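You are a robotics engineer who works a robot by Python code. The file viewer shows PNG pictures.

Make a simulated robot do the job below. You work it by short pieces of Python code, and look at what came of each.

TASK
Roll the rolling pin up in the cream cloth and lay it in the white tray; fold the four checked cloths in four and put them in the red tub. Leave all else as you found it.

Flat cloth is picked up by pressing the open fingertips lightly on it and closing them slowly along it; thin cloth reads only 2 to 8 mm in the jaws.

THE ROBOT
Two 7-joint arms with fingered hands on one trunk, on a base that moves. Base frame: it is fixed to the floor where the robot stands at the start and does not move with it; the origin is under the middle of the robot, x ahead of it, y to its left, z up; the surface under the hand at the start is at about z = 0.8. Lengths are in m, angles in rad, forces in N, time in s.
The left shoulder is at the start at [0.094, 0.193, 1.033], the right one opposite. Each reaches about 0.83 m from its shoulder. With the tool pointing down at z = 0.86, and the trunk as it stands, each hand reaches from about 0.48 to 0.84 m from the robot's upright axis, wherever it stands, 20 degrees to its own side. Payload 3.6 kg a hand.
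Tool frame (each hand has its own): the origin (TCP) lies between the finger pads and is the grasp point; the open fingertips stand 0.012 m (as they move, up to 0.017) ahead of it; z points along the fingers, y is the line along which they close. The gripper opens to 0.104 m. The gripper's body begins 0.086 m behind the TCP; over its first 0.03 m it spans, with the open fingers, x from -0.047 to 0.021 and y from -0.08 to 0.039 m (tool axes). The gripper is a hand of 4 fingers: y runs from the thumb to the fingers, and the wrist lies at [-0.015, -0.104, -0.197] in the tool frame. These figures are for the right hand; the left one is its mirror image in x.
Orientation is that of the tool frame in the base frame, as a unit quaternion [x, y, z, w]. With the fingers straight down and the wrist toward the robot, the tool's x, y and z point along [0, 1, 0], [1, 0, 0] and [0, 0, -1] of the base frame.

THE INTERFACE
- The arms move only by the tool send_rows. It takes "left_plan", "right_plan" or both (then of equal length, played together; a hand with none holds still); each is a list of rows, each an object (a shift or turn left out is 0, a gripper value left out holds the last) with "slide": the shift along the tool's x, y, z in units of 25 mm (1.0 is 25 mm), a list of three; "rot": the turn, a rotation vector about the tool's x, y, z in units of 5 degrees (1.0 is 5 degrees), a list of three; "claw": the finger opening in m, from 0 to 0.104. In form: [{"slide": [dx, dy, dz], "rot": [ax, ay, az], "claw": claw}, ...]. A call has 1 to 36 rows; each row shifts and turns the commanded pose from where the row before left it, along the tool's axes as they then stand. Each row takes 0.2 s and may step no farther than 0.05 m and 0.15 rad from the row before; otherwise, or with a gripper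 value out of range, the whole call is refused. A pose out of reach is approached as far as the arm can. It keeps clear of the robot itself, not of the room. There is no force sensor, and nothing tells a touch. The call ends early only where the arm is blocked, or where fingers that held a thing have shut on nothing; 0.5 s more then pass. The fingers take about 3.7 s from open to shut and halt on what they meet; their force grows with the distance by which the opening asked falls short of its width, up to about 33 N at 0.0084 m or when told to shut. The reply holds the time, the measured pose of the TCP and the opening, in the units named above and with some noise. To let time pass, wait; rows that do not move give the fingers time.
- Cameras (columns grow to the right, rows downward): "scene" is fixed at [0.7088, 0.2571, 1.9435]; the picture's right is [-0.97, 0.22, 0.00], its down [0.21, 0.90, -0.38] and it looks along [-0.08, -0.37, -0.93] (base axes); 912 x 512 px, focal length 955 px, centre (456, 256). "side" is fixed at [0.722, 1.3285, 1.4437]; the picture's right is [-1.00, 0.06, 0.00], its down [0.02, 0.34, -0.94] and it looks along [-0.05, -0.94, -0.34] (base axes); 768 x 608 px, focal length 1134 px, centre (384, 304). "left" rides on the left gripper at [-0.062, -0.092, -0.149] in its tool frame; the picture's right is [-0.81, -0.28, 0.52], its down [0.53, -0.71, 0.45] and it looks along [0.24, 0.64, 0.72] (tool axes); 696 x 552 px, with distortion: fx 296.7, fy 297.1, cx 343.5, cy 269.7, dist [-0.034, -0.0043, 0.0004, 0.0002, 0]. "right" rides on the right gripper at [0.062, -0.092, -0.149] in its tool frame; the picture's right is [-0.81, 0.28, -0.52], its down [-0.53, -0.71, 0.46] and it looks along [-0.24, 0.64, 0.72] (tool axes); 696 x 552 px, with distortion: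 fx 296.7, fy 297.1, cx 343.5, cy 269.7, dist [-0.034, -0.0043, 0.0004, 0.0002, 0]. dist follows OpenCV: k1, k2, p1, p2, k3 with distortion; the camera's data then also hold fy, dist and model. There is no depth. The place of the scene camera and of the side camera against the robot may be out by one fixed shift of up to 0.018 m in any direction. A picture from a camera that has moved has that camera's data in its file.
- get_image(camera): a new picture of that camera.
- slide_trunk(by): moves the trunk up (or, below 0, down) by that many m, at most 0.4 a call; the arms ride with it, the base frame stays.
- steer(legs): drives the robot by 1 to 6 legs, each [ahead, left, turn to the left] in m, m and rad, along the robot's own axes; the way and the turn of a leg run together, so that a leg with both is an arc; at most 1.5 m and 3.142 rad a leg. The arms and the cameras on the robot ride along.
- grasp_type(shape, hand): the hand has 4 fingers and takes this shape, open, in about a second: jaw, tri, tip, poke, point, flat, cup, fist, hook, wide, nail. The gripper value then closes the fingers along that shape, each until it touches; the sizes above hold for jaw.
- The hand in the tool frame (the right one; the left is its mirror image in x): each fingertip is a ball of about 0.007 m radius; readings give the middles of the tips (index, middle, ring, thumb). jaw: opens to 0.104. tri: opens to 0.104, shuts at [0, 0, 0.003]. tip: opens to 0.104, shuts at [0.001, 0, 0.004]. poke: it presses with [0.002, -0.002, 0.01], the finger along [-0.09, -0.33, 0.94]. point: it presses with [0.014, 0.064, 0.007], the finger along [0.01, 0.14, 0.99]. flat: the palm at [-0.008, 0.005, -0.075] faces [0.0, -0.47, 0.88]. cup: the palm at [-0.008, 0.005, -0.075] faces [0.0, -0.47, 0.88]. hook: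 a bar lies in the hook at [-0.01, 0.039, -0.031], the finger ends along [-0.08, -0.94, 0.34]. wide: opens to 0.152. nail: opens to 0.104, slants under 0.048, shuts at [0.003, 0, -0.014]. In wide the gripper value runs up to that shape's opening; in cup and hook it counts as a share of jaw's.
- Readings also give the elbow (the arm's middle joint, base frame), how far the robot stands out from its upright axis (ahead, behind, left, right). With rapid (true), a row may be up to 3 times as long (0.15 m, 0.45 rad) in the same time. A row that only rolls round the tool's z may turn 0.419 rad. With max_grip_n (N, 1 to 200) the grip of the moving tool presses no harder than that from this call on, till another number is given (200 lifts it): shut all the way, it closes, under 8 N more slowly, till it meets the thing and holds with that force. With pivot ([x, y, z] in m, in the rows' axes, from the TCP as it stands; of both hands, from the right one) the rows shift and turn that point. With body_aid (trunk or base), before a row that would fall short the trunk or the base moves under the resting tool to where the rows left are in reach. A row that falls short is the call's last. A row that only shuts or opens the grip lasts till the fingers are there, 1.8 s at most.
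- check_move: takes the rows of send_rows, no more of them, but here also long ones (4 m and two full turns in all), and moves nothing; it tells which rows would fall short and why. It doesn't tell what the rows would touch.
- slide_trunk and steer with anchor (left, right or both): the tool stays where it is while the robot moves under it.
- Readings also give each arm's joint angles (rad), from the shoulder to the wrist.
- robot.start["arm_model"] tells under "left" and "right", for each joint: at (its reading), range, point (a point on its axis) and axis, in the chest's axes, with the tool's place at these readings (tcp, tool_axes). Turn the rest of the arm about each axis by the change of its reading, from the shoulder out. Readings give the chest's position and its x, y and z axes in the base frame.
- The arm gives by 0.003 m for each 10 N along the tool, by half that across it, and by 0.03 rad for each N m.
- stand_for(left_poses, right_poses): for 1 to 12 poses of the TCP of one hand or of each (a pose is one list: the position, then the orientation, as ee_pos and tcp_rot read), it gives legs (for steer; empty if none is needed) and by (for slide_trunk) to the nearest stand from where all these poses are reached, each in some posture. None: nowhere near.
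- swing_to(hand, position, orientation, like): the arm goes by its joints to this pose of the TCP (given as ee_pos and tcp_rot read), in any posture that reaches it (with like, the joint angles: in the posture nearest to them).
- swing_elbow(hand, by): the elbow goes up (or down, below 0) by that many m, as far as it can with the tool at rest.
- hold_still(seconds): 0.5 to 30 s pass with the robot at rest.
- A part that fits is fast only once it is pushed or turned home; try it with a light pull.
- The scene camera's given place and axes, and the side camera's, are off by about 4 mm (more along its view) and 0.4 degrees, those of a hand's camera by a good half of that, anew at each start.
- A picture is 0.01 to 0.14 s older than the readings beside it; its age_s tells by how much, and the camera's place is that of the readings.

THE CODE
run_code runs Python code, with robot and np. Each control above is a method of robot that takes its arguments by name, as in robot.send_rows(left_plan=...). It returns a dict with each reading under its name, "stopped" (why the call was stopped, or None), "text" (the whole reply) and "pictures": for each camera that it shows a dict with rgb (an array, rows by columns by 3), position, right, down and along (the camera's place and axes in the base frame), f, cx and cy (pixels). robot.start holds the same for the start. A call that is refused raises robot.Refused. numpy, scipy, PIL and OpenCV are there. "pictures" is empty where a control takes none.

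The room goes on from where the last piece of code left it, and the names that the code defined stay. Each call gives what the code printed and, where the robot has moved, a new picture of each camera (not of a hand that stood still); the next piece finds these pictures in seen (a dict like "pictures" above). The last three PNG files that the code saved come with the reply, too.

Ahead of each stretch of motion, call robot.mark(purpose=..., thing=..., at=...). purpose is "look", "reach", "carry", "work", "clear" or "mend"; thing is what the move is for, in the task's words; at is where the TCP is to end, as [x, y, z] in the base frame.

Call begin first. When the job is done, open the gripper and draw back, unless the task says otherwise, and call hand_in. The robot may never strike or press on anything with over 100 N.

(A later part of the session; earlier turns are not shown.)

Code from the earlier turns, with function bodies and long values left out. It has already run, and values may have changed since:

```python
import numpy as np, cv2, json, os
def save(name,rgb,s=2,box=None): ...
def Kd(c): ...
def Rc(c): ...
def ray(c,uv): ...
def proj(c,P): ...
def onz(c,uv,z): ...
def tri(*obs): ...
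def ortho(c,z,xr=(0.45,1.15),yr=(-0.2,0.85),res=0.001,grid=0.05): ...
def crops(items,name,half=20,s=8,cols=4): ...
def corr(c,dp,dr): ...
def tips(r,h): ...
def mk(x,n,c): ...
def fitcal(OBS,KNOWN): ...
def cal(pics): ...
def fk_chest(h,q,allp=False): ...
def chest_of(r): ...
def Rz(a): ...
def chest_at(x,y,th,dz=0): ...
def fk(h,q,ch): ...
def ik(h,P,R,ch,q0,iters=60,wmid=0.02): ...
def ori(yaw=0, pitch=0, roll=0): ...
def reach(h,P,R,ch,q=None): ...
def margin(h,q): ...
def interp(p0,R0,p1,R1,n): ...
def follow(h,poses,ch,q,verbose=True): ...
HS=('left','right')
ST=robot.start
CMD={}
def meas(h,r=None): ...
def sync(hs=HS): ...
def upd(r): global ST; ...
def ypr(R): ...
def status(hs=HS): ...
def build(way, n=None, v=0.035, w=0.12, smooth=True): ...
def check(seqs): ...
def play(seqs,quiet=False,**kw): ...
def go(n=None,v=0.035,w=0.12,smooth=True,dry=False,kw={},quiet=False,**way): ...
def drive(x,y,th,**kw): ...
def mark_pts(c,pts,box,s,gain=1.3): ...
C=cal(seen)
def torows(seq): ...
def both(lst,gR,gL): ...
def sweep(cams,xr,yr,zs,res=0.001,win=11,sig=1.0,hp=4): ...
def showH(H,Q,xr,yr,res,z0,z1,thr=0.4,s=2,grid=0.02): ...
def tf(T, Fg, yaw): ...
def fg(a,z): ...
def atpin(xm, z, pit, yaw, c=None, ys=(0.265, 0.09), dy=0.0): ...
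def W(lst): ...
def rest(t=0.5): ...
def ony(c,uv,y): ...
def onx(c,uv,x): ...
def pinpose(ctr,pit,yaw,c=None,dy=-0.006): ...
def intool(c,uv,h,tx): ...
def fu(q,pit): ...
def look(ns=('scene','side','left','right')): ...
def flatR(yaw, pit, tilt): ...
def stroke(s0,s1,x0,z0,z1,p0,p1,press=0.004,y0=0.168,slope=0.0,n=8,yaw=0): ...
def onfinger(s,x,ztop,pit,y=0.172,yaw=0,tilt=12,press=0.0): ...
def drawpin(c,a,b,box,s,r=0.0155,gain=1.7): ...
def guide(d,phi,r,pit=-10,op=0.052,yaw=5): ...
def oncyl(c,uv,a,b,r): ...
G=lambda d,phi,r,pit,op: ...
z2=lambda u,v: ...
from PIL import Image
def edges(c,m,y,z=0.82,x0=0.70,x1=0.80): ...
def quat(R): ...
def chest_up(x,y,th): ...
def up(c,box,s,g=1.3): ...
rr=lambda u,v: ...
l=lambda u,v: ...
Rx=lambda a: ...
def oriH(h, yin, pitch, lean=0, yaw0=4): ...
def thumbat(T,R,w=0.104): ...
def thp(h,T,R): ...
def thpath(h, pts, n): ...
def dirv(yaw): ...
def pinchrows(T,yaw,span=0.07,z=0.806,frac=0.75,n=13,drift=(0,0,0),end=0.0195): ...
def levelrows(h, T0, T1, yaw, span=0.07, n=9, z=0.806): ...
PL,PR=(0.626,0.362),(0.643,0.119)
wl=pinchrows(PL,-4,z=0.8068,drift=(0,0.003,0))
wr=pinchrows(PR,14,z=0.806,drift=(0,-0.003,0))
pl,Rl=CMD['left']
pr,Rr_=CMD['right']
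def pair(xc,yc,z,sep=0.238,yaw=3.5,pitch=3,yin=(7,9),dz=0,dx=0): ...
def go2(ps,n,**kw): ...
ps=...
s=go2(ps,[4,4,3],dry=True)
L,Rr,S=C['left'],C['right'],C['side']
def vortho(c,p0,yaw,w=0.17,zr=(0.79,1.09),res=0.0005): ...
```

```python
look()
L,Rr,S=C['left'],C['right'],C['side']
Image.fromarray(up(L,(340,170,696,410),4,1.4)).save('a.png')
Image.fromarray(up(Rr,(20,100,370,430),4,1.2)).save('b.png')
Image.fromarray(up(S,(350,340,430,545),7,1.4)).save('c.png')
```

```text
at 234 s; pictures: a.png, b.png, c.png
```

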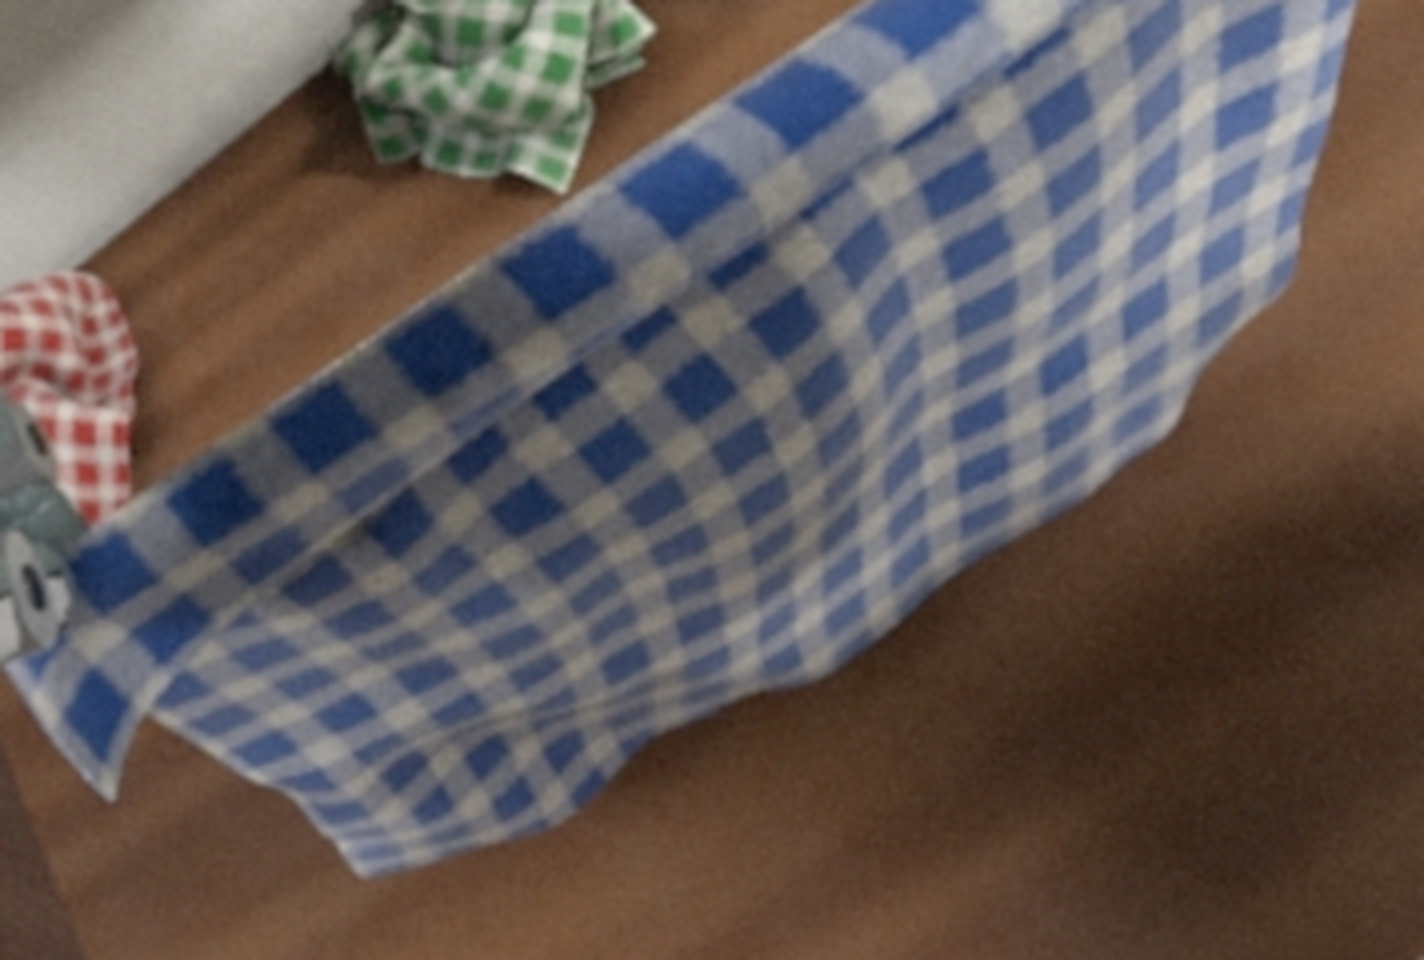

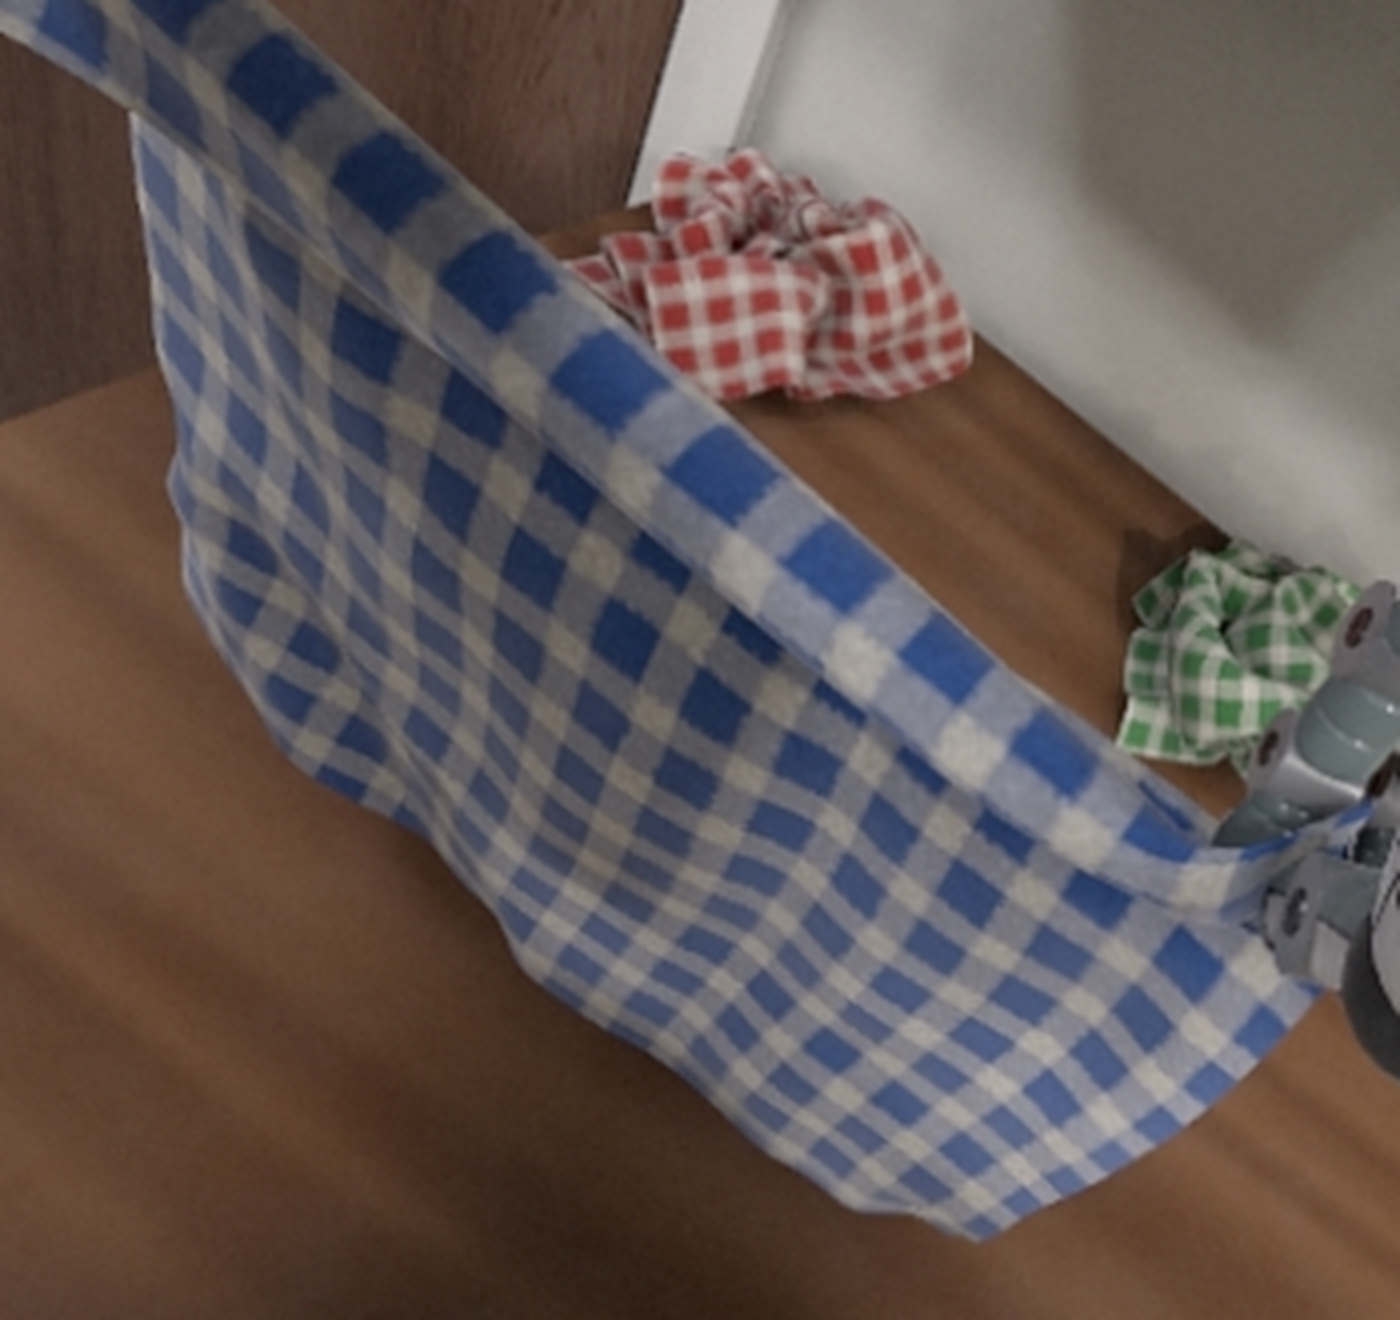

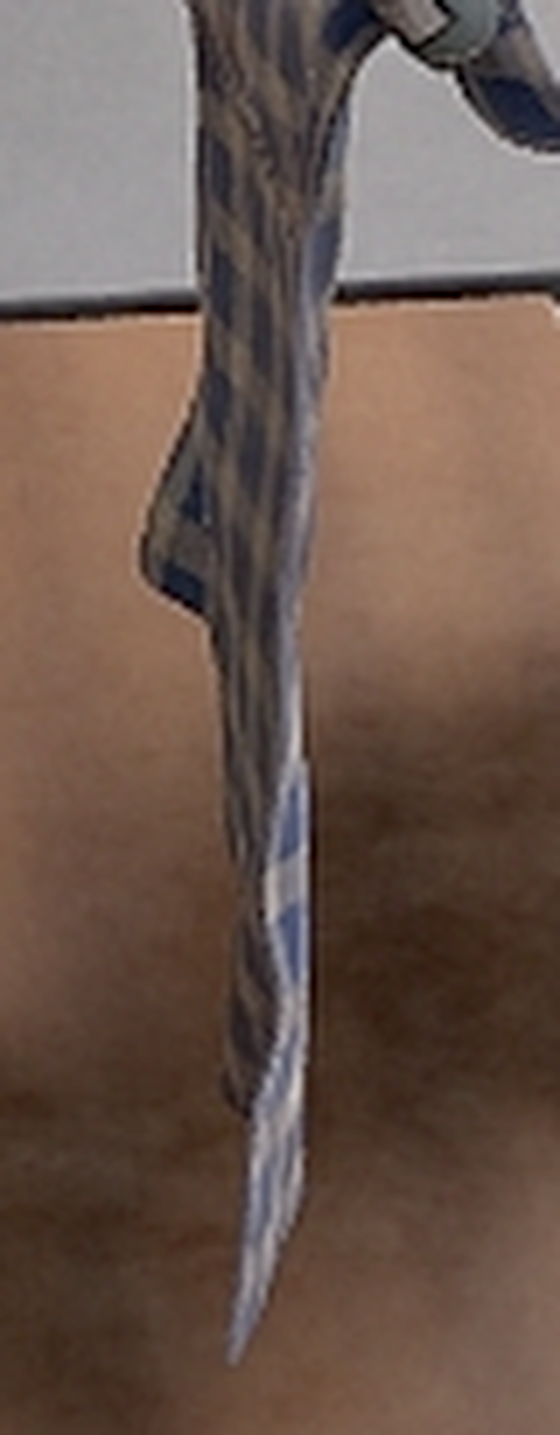

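```python
k=dict(dz=0.004,sep=0.239)
ps=[pair(0.598,0.23,1.022,pitch=8,**k),pair(0.615,0.231,1.000,pitch=7,**k),pair(0.645,0.233,0.982,pitch=6,**k),pair(0.70,0.236,0.935,pitch=4,**k),pair(0.752,0.239,0.885,pitch=2,**k)]
s=go2(ps,[4,2,2,4,4],dry=True); play(s)
look()
Image.fromarray(up(C['side'],(180,380,460,608),4,1.3)).save('b.png')
Image.fromarray(np.hstack([ortho(C[n],0.802,(0.56,0.9),(0.04,0.44),0.0006,0.02) for n in ['left','right']])).save('a.png')
```

```text
rows 16 every row is in reach
left fingertips at the last pose, as now bent (base frame): [[0.757, 0.35, 0.881], [0.751, 0.369, 0.882], [0.751, 0.386, 0.884], [0.748, 0.357, 0.886]]
right fingertips at the last pose, as now bent (base frame): [[0.766, 0.131, 0.878], [0.773, 0.112, 0.878], [0.769, 0.095, 0.881], [0.763, 0.119, 0.883]]
rows 16
t=237.3 stopped=None base=[0.1167, 0.2505, 0.055]
  left [0.7433 0.3566 0.8851] ypr [-3.6  1.8  0.1] meas-cmd mm [-1.4 -1.7 -1.9] deg [ 0.1  0.2 -0.1] w 0.0035 q [ 2.25  0.58 -1.5   1.69  1.05 -1.3   1.04] elb [0.467, 0.613, 1.05]
  right [0.7579 0.122  0.8815] ypr [12.7  1.7  0.3] meas-cmd mm [-1.4  2.3 -1.5] deg [0.2 0.4 0.3] w 0.004 q [ 2.3   0.84 -1.56  1.73 -1.96  1.14 -2.33] elb [0.463, -0.134, 1.055]
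at 237 s; pictures: scene, right, left, side, b.png, a.png
```

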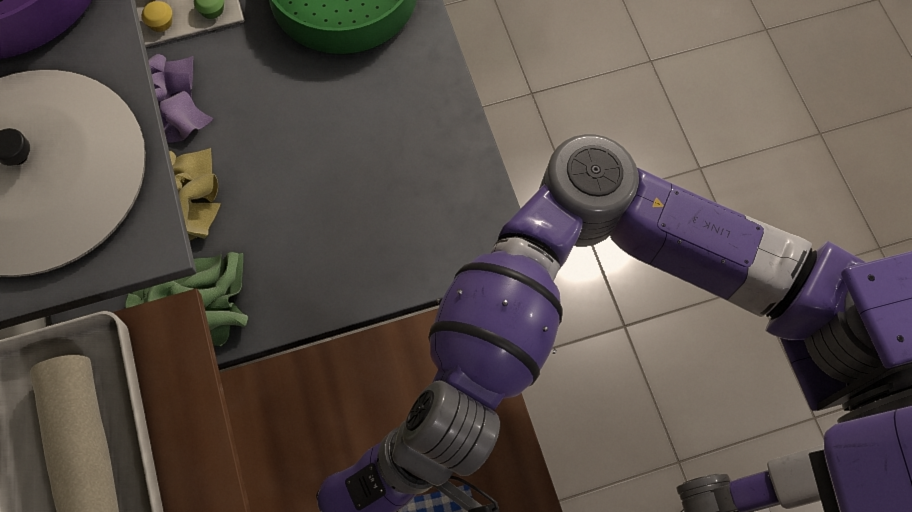

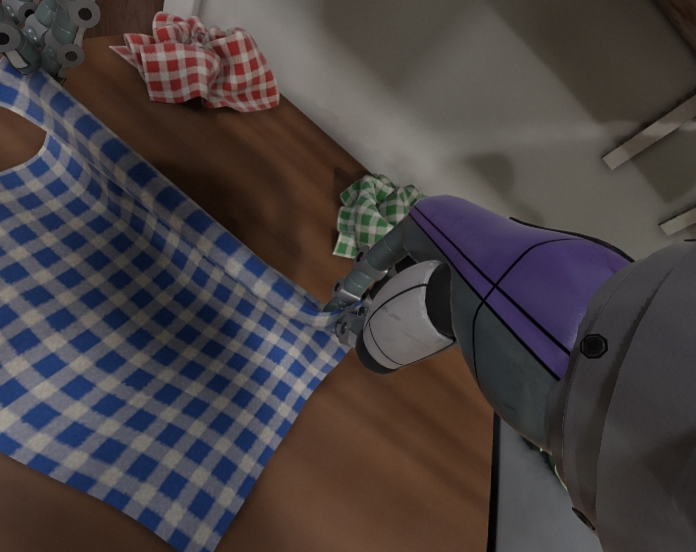

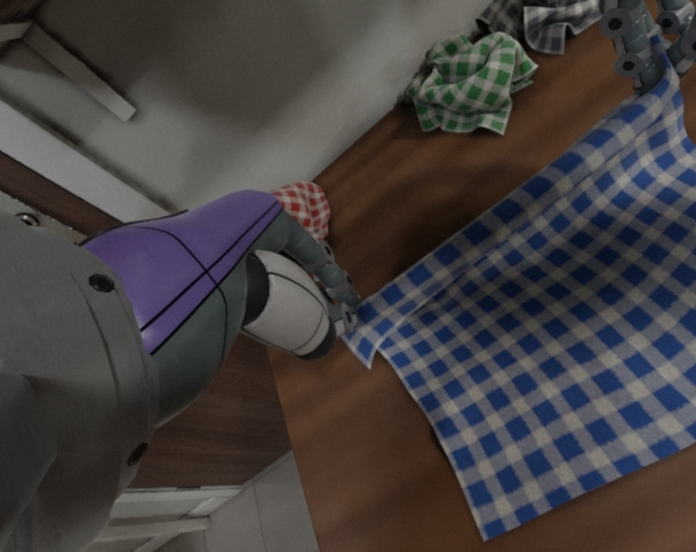

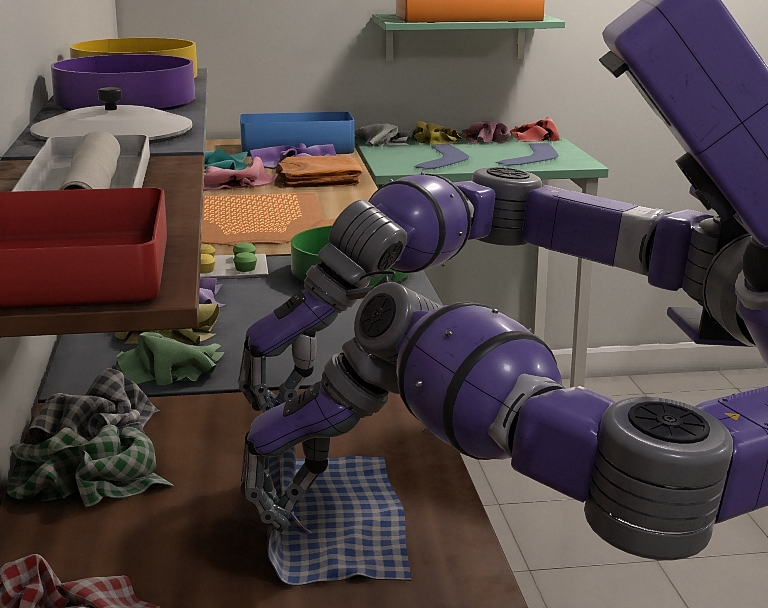

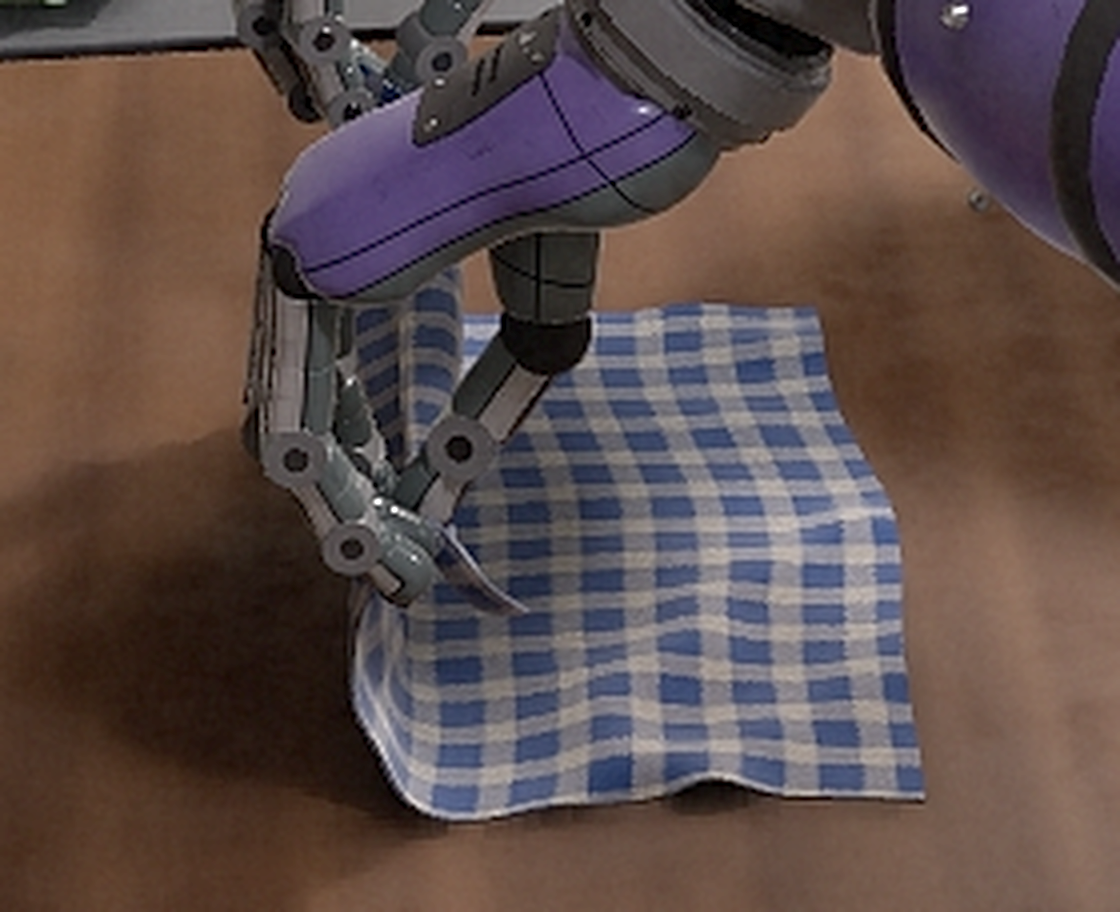

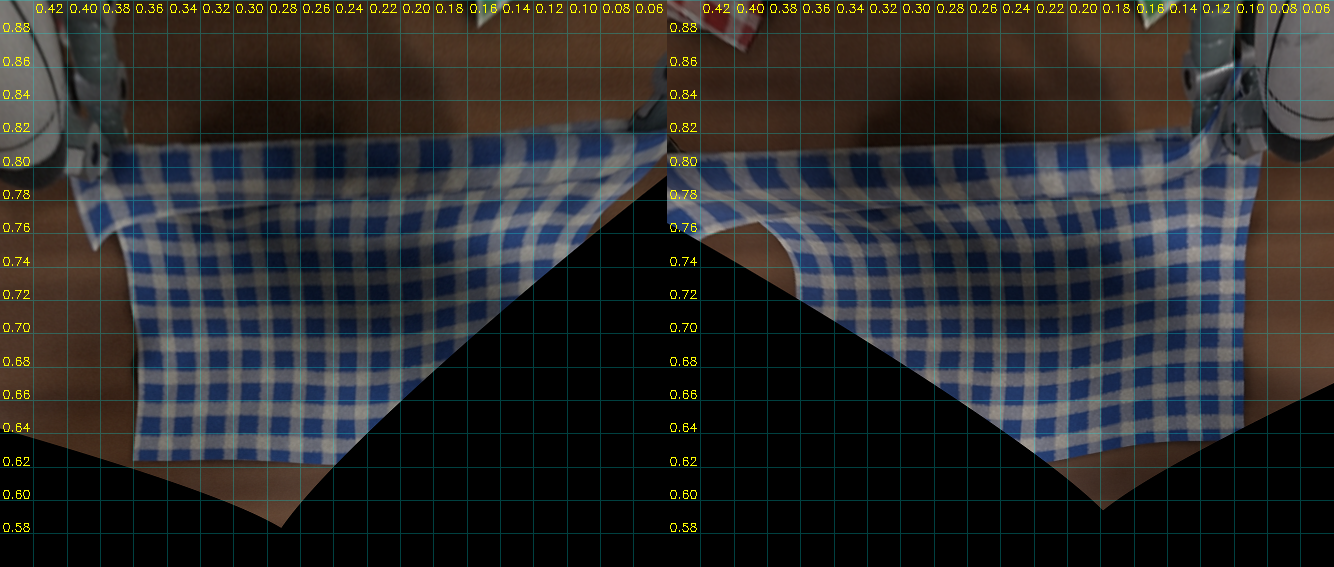

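```python
k=dict(dz=0.002,sep=0.239,dx=-0.002)
ps=[pair(0.722,0.2365,0.872,pitch=3,**k),pair(0.683,0.234,0.846,pitch=5,**k),pair(0.679,0.2335,0.832,pitch=5,**k),pair(0.686,0.234,0.819,pitch=4,**k)]
go2(ps,[3,3,2,2])
look()
Image.fromarray(up(C['side'],(220,400,460,608),5,1.3)).save('b.png')
Image.fromarray(np.hstack([ortho(C[n],0.804,(0.56,0.9),(0.04,0.44),0.0006,0.02) for n in ['left','right']])).save('a.png')
```

```text
rows 10
t=239.7 stopped=None base=[0.1168, 0.2505, 0.055]
  left [0.677  0.3522 0.8201] ypr [-3.6  3.9  0.3] meas-cmd mm [-0.7 -1.   0.1] deg [ 0.3  0.1 -0.1] w 0.0035 q [ 2.14  0.69 -1.57  2.02  0.82 -1.33  1.3 ] elb [0.448, 0.64, 1.016]
  right [0.6926 0.117  0.8174] ypr [12.8  3.9  0.5] meas-cmd mm [-1.7  2.2 -0.6] deg [0.4 0.2 0.4] w 0.004 q [ 2.18  1.   -1.63  2.05 -2.23  1.09 -2.08] elb [0.429, -0.17, 1.0271]
at 242 s; pictures: scene, right, left, side, b.png, a.png
```

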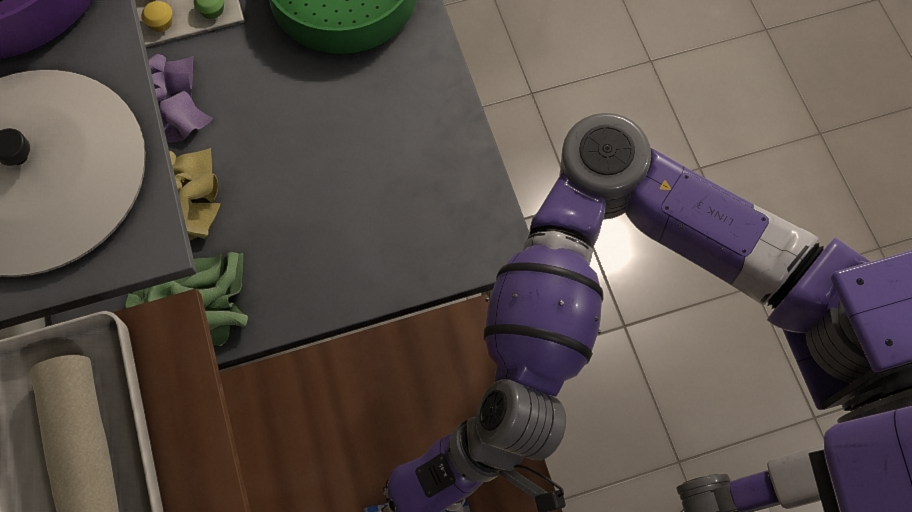

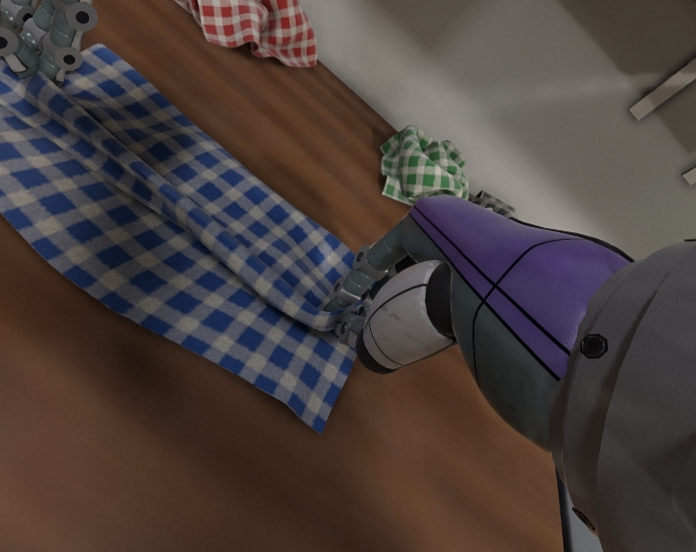

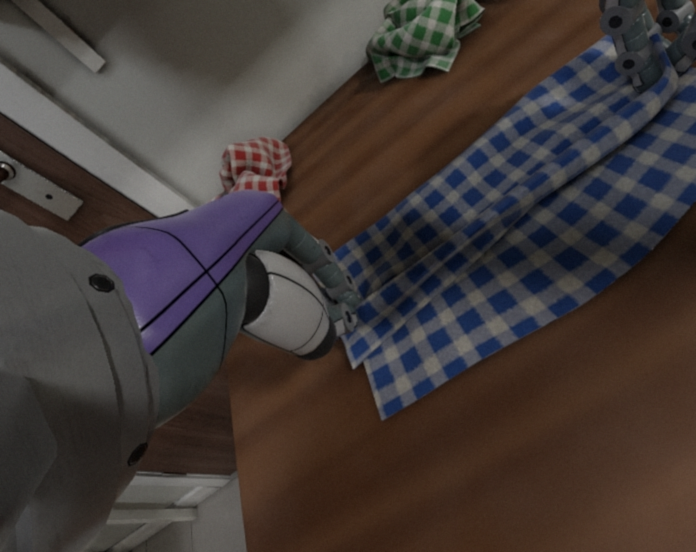

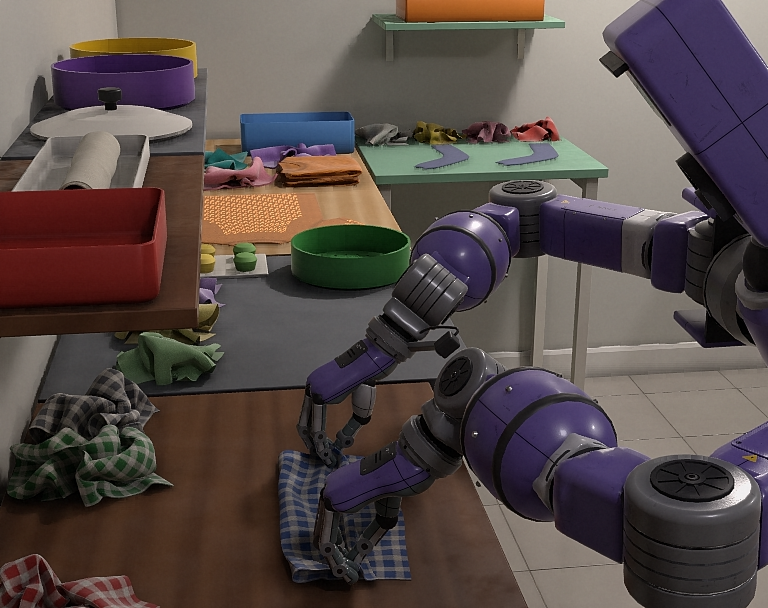

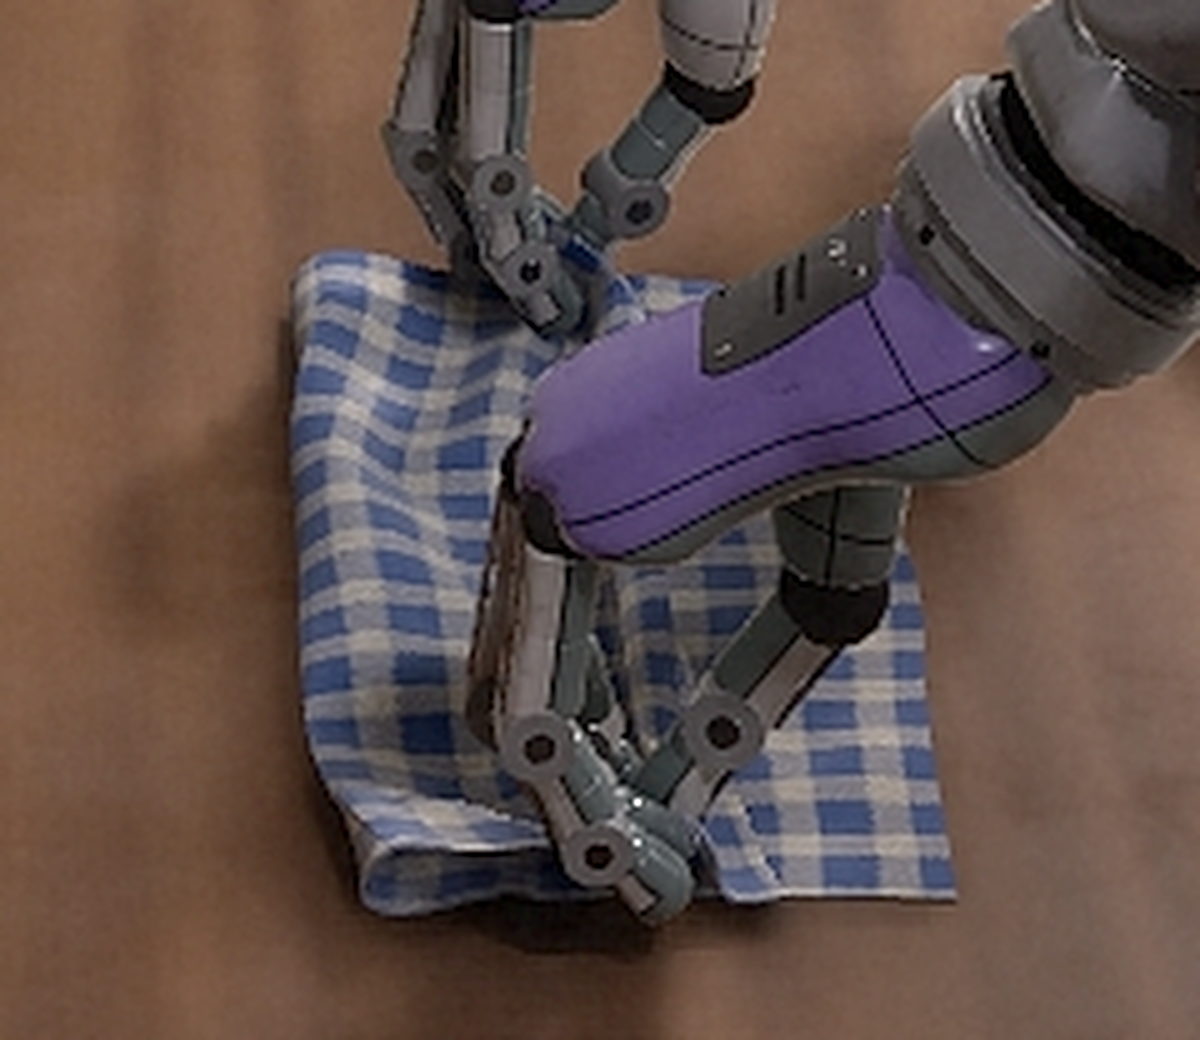

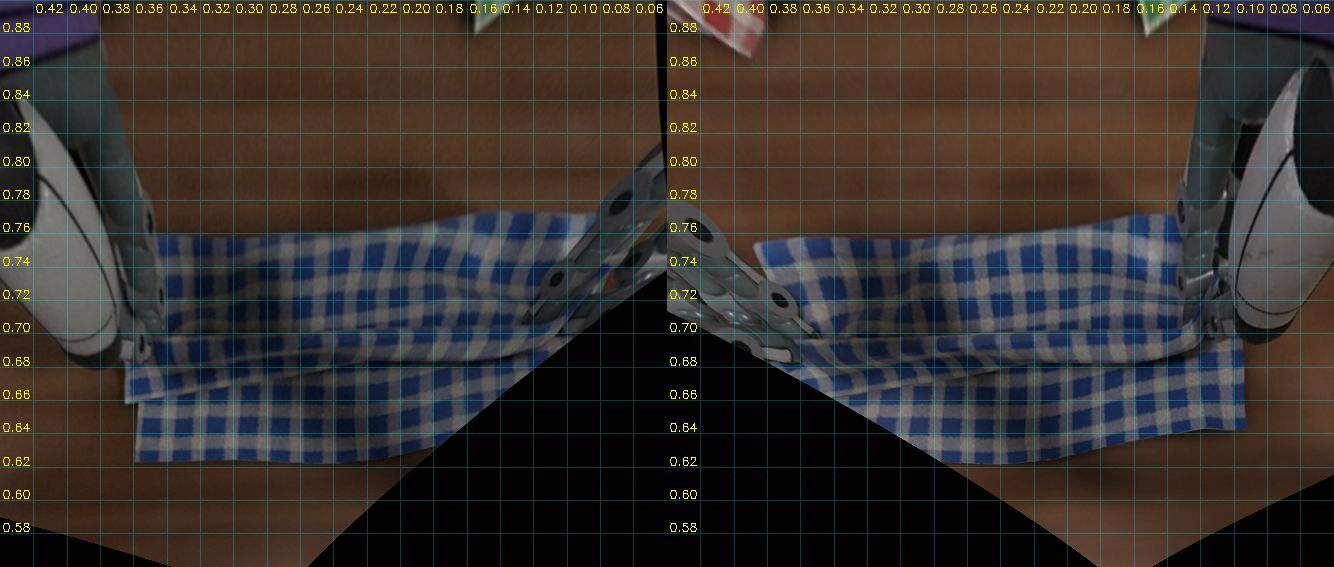

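```python
def unpinch(h,F1,yaw,z=0.8115,span=0.07,n=12):
    # fingers go from where they are to F1 and stay; the thumb strokes back
    f=dirv(yaw);p,R=CMD[h];F0=p+R@np.array([0,0.009,0.0035]);F1=np.array([F1[0],F1[1],z]);out=[]
    for i in range(1,n+1):
        t=i/n;a=min(1,t*4);Fg=F0+(F1-F0)*a;sp=0.0195+(span-0.0195)*t
        out.append(tf(Fg-f*sp,Fg,yaw))
    return out
wl=unpinch('left',(0.691,0.352),-3.5);wr=unpinch('right',(0.709,0.118),12.5)
go(left=wl,right=wr,n=[1]*len(wl),smooth=False)
for h in HS: print(tips(ST,h).round(4))
look()
Image.fromarray(up(C['side'],(220,400,460,608),5,1.3)).save('b.png')
Image.fromarray(np.hstack([ortho(C[n],0.804,(0.56,0.9),(0.04,0.44),0.0006,0.02) for n in ['left','right']])).save('a.png')
```

```text
rows 12
t=247.2 stopped=None base=[0.1168, 0.2505, 0.055]
  left [0.6554 0.3544 0.8146] ypr [-3.7  0.9  0.3] meas-cmd mm [-0.6  0.3 -0.4] deg [ 0.3 -0.1 -0.2] w 0.053 q [ 2.13  0.71 -1.56  2.07  0.87 -1.36  1.3 ] elb [0.444, 0.645, 1.014]
  right [0.6736 0.1117 0.8141] ypr [12.9  0.7  0.1] meas-cmd mm [-1.2  1.3 -0.9] deg [0.1 0.2 0.4] w 0.053 q [ 2.19  1.02 -1.63  2.09 -2.17  1.13 -2.09] elb [0.424, -0.175, 1.028]
[[0.6922 0.3463 0.8115]
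 [0.6878 0.3637 0.8111]
 [0.6894 0.3802 0.8165]
 [0.6225 0.3561 0.8111]]
[[0.7054 0.1248 0.8101]
 [0.7087 0.1084 0.8107]
 [0.7142 0.0924 0.8136]
 [0.6393 0.1031 0.81  ]]
at 248 s; pictures: scene, right, left, side, b.png, a.png
```

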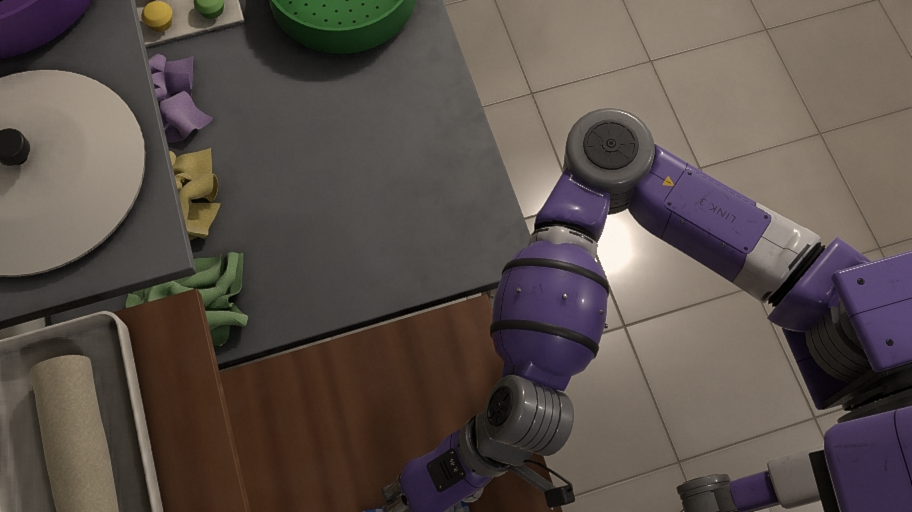

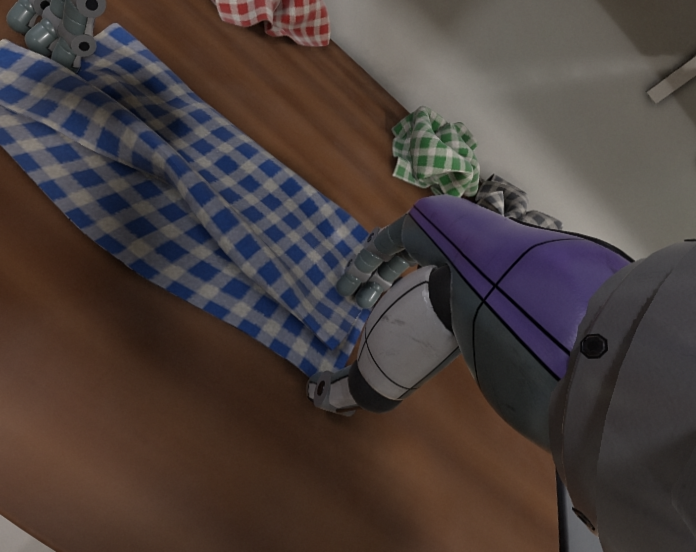

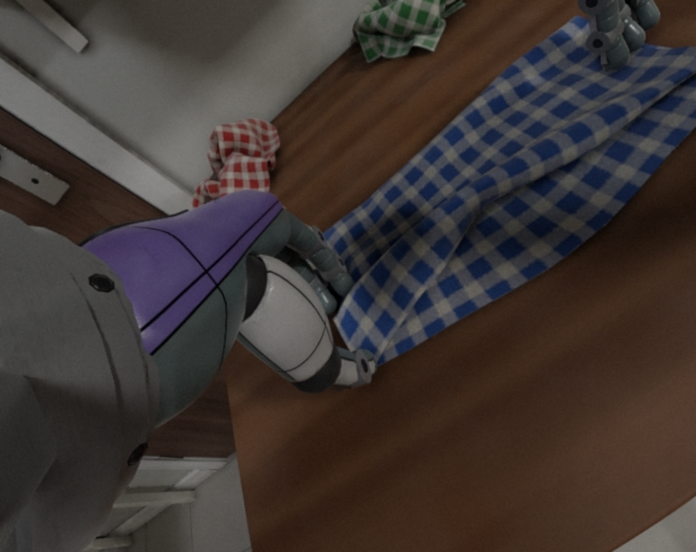

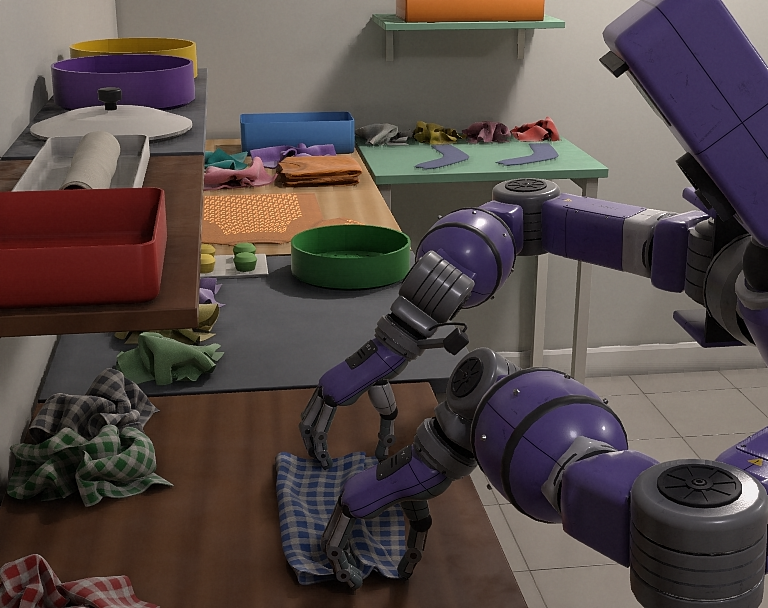

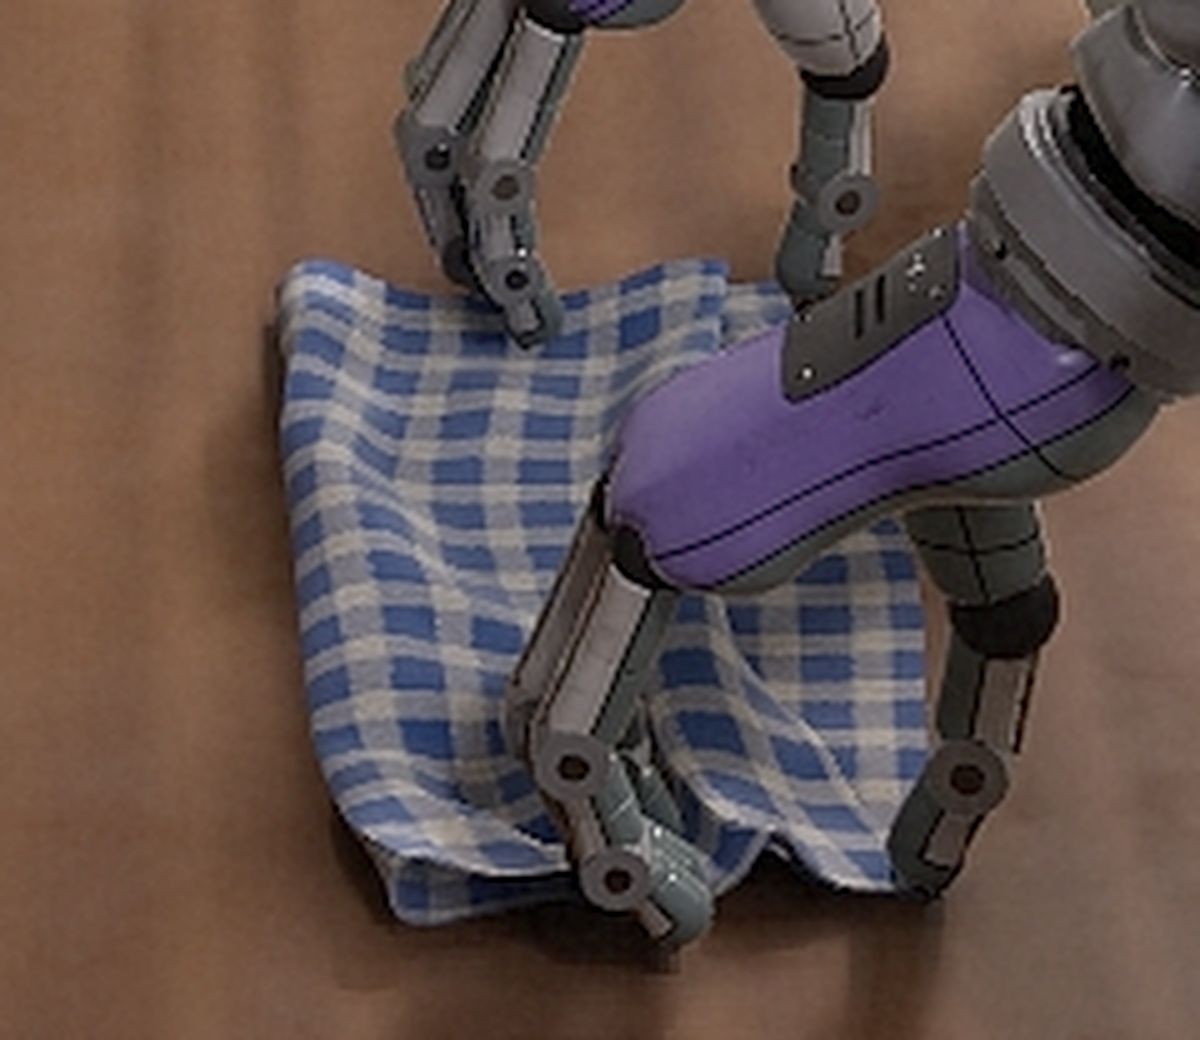

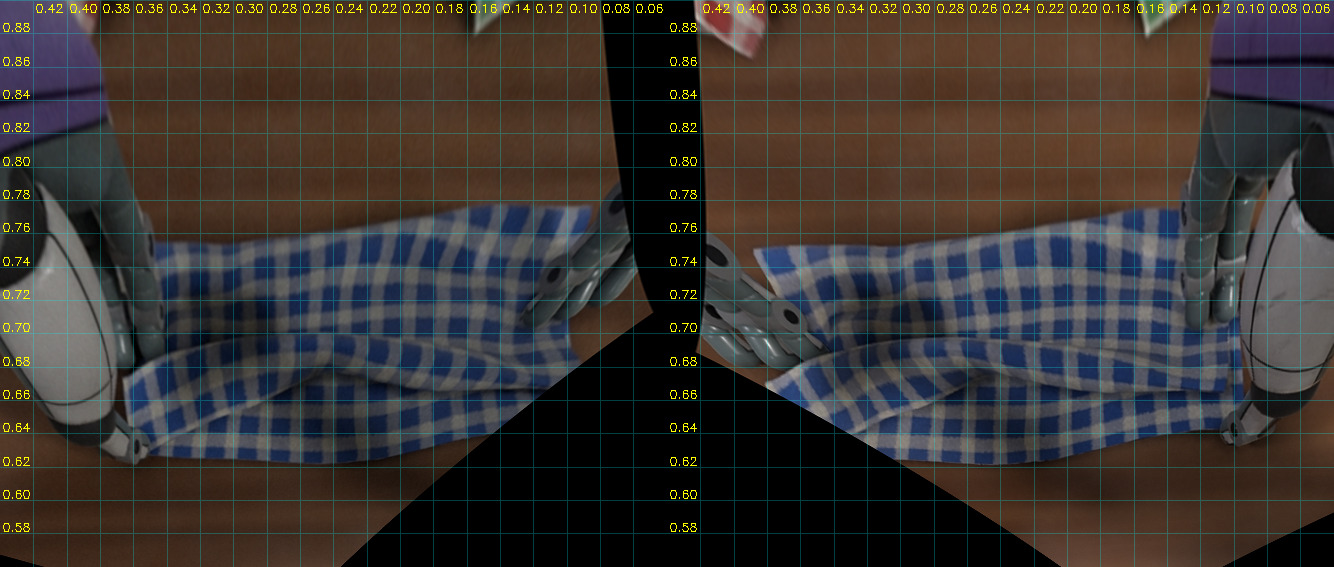

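```python
look()
Image.fromarray(up(C['left'],(320,0,696,400),3.5,1.5)).save('a.png')
Image.fromarray(up(C['right'],(0,10,400,420),3.5,1.3)).save('b.png')
xr,yr=(0.60,0.80),(0.08,0.38)
H,Q=sweep([C['left'],C['right']],xr,yr,np.arange(0.8,0.835,0.001),0.001,9)
Image.fromarray(showH(H,Q,xr,yr,0.001,0.8,0.835,0.4,4)).save('c.png')
```

```text
at 248 s; pictures: a.png, b.png, c.png
```

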